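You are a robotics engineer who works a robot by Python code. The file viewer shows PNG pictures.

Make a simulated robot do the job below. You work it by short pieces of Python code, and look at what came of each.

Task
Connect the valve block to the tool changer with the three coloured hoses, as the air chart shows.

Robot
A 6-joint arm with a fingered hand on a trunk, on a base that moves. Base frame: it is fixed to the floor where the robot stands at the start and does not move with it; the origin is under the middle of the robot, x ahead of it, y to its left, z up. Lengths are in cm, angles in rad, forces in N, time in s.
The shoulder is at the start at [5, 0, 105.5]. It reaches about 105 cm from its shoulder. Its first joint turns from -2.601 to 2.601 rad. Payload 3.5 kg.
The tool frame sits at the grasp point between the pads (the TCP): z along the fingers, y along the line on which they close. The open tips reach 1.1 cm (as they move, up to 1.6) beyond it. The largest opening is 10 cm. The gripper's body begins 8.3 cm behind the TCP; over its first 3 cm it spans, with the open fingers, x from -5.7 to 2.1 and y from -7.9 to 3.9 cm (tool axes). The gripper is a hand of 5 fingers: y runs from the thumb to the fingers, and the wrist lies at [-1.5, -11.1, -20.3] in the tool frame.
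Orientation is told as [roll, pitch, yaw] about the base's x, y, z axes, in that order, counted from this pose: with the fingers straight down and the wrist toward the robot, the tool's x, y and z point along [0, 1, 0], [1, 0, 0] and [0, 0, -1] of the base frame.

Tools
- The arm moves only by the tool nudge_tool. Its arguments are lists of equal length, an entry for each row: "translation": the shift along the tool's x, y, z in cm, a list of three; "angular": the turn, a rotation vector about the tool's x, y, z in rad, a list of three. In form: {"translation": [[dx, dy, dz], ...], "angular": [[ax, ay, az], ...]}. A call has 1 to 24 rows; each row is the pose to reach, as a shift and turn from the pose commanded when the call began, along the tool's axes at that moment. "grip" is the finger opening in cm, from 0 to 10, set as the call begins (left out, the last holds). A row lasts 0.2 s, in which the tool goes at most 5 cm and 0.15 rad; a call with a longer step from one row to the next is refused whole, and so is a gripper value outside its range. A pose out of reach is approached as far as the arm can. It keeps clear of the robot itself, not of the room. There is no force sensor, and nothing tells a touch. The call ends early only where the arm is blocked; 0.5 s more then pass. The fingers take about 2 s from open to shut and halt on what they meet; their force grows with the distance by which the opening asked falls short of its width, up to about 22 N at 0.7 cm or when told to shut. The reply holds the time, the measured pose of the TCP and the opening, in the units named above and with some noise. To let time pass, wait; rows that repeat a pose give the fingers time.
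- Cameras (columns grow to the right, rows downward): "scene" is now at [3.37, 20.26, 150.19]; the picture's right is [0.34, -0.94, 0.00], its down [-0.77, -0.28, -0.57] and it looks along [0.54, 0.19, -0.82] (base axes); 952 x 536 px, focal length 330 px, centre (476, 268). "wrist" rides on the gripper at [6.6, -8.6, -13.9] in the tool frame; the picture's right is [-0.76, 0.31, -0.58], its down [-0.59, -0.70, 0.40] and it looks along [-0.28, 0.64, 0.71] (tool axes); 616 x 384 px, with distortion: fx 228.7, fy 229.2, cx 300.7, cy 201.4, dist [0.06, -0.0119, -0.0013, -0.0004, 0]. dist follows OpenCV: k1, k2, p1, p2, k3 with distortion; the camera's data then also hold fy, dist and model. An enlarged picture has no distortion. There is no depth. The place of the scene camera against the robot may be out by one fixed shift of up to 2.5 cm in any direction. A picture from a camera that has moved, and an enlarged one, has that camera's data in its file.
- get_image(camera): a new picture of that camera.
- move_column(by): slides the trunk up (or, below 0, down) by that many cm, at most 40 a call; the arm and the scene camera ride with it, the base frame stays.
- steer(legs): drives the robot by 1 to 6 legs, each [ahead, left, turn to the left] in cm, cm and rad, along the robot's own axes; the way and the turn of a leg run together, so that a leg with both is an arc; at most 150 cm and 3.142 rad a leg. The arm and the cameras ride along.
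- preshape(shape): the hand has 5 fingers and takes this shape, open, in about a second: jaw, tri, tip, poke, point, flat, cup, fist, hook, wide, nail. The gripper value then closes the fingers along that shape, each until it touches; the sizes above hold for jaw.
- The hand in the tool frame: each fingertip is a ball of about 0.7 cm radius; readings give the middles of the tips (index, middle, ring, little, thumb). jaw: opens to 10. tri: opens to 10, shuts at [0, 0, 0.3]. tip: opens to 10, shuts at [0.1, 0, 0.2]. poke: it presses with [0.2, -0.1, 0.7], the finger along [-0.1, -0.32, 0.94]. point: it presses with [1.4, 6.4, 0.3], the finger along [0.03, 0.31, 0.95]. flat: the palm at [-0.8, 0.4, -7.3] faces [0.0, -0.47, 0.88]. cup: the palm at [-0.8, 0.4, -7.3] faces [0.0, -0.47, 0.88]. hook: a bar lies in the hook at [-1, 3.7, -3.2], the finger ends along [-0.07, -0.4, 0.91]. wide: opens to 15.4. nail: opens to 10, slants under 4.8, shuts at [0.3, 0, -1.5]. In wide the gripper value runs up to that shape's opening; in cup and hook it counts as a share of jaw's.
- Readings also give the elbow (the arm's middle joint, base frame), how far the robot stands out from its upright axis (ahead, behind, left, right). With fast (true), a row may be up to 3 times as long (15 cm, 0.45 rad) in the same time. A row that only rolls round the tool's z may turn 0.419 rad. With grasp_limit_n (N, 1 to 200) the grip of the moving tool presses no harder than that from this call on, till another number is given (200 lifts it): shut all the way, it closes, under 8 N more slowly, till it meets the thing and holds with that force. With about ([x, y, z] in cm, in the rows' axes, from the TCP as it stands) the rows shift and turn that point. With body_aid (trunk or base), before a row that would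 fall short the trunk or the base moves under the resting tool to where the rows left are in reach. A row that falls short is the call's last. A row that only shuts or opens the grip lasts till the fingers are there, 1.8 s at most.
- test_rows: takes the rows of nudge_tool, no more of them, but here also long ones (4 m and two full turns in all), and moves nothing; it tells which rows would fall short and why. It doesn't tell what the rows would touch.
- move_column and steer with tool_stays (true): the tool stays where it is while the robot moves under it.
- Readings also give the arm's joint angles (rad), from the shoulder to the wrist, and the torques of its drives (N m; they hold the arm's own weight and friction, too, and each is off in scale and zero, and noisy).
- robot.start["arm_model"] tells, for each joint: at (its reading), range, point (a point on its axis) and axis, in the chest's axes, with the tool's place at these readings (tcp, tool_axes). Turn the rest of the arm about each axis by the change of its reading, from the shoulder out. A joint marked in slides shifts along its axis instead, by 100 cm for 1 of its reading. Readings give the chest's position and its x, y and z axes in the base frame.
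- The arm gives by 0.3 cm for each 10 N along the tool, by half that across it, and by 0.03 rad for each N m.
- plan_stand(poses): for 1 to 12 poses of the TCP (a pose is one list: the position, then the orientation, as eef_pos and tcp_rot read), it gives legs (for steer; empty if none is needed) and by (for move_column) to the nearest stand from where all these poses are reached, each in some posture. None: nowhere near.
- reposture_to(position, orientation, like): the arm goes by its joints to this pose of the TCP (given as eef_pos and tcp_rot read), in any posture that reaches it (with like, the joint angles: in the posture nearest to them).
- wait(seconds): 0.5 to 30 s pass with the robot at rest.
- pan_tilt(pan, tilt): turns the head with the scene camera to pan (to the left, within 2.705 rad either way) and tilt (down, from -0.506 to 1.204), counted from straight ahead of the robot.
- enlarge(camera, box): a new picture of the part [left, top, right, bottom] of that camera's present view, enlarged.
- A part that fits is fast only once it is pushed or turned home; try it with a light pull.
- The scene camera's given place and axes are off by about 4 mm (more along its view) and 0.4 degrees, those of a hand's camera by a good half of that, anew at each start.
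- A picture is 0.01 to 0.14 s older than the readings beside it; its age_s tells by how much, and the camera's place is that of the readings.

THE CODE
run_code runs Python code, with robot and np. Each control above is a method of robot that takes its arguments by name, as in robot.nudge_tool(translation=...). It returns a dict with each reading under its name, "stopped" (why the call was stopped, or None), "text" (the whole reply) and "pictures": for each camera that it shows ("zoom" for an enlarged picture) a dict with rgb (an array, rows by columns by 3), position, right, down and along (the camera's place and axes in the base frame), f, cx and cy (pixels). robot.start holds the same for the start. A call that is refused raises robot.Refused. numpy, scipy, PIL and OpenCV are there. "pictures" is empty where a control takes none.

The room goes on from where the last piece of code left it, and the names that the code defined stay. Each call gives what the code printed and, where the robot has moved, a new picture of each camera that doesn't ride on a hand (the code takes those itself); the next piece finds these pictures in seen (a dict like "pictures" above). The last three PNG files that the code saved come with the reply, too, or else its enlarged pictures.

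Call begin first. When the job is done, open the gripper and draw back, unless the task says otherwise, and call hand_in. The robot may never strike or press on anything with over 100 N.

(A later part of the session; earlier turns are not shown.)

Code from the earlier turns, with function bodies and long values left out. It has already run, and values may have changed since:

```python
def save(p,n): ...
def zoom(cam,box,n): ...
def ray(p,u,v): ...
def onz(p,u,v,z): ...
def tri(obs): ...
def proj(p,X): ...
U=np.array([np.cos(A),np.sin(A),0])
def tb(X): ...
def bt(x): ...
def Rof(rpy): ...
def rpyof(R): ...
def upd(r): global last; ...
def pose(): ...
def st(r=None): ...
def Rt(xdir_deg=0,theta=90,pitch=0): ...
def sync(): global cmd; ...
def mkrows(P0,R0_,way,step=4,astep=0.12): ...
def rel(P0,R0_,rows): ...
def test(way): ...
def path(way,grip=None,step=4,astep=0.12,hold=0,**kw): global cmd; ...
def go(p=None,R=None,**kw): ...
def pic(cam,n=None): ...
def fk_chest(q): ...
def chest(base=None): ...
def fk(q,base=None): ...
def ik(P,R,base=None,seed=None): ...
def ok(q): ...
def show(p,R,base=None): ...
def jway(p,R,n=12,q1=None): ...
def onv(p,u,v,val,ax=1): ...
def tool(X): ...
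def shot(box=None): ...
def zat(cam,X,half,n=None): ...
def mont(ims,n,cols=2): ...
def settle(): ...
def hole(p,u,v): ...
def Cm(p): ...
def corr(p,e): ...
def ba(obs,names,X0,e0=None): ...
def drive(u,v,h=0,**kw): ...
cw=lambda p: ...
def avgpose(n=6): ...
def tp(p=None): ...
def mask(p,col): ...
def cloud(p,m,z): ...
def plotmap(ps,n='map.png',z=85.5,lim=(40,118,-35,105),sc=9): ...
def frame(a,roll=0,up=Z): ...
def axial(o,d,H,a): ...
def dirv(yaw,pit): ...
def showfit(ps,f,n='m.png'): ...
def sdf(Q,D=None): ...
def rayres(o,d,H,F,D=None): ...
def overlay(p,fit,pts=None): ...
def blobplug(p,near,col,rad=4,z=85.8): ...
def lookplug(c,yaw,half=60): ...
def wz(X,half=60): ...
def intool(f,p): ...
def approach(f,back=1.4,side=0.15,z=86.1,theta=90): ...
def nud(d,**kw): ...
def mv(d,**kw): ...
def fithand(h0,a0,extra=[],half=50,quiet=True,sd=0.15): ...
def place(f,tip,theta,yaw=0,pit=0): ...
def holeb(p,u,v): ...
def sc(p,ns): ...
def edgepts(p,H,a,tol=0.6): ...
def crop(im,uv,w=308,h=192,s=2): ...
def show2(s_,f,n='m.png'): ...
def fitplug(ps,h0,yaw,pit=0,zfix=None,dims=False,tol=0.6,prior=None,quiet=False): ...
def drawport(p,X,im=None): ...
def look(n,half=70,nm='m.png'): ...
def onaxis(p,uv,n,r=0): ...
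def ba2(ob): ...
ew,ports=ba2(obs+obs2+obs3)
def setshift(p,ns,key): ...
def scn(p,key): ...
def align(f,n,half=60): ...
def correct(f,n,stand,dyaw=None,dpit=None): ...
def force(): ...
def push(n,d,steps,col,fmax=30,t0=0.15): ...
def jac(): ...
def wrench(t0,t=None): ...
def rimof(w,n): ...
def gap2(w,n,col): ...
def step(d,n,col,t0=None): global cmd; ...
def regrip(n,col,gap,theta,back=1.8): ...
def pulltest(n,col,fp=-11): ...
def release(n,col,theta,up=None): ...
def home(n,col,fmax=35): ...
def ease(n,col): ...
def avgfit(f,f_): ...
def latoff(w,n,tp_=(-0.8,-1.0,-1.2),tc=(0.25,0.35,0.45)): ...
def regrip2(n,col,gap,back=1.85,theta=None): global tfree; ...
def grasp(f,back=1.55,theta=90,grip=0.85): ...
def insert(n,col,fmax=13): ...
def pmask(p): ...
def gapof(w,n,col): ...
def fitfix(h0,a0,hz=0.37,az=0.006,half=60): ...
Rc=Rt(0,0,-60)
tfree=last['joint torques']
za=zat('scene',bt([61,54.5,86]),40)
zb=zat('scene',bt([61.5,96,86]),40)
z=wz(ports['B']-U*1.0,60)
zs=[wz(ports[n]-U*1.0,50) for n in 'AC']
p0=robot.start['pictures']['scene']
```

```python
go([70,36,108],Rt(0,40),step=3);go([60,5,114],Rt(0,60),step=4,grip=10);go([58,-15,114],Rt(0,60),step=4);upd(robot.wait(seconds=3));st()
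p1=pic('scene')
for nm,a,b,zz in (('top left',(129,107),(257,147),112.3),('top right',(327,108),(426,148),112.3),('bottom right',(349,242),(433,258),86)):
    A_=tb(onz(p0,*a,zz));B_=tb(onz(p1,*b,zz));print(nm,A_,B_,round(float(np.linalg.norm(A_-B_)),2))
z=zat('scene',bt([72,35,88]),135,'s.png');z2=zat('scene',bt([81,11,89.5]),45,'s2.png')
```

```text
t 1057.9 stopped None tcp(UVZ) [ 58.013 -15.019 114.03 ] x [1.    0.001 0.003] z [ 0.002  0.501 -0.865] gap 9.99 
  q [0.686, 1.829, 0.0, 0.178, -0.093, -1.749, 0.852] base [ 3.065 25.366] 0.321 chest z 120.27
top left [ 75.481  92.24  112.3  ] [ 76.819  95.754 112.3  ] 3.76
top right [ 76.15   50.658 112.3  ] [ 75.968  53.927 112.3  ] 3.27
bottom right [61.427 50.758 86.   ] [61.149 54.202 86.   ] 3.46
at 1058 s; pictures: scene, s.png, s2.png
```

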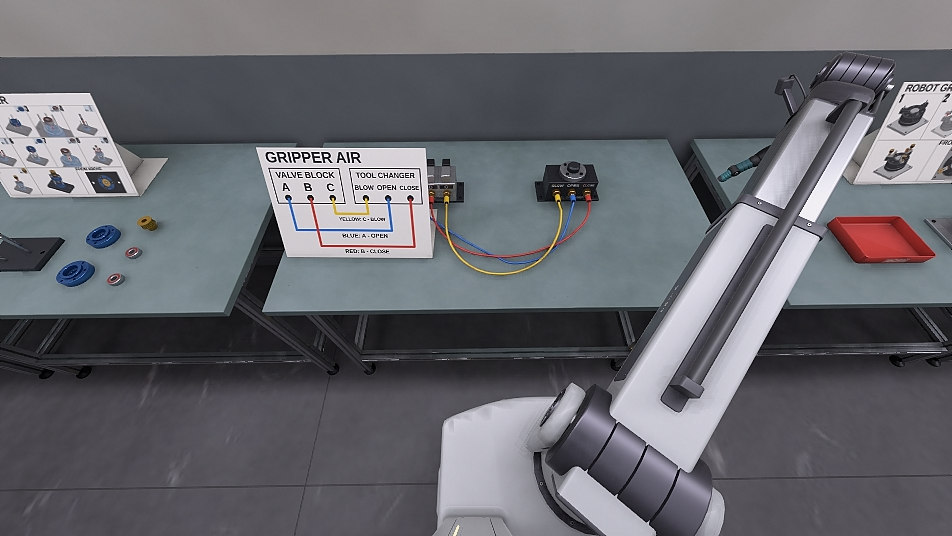

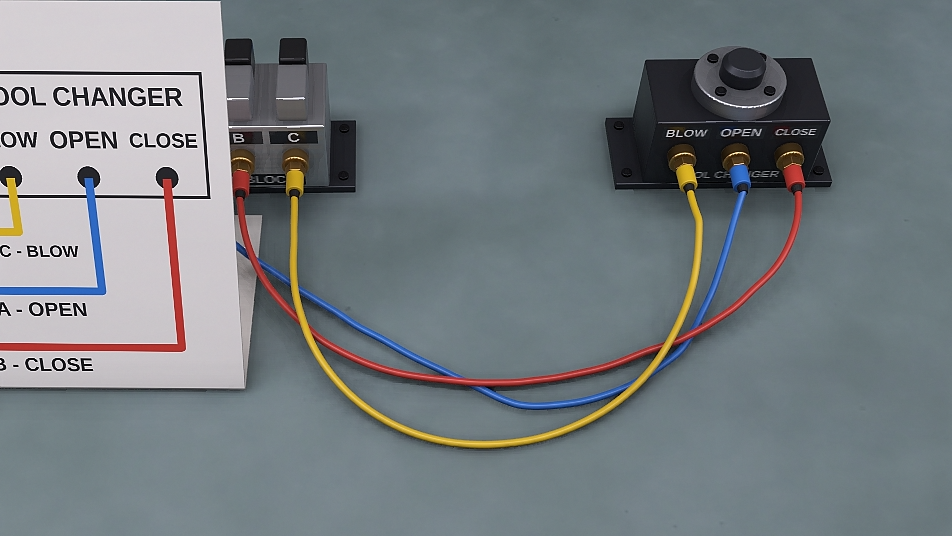

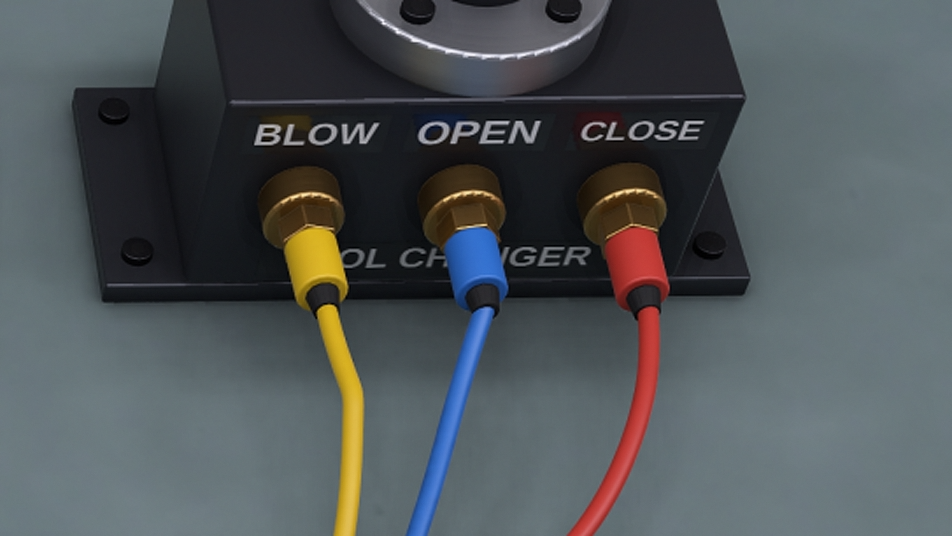

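Request:
hand_in()

```text
Handed in.
```

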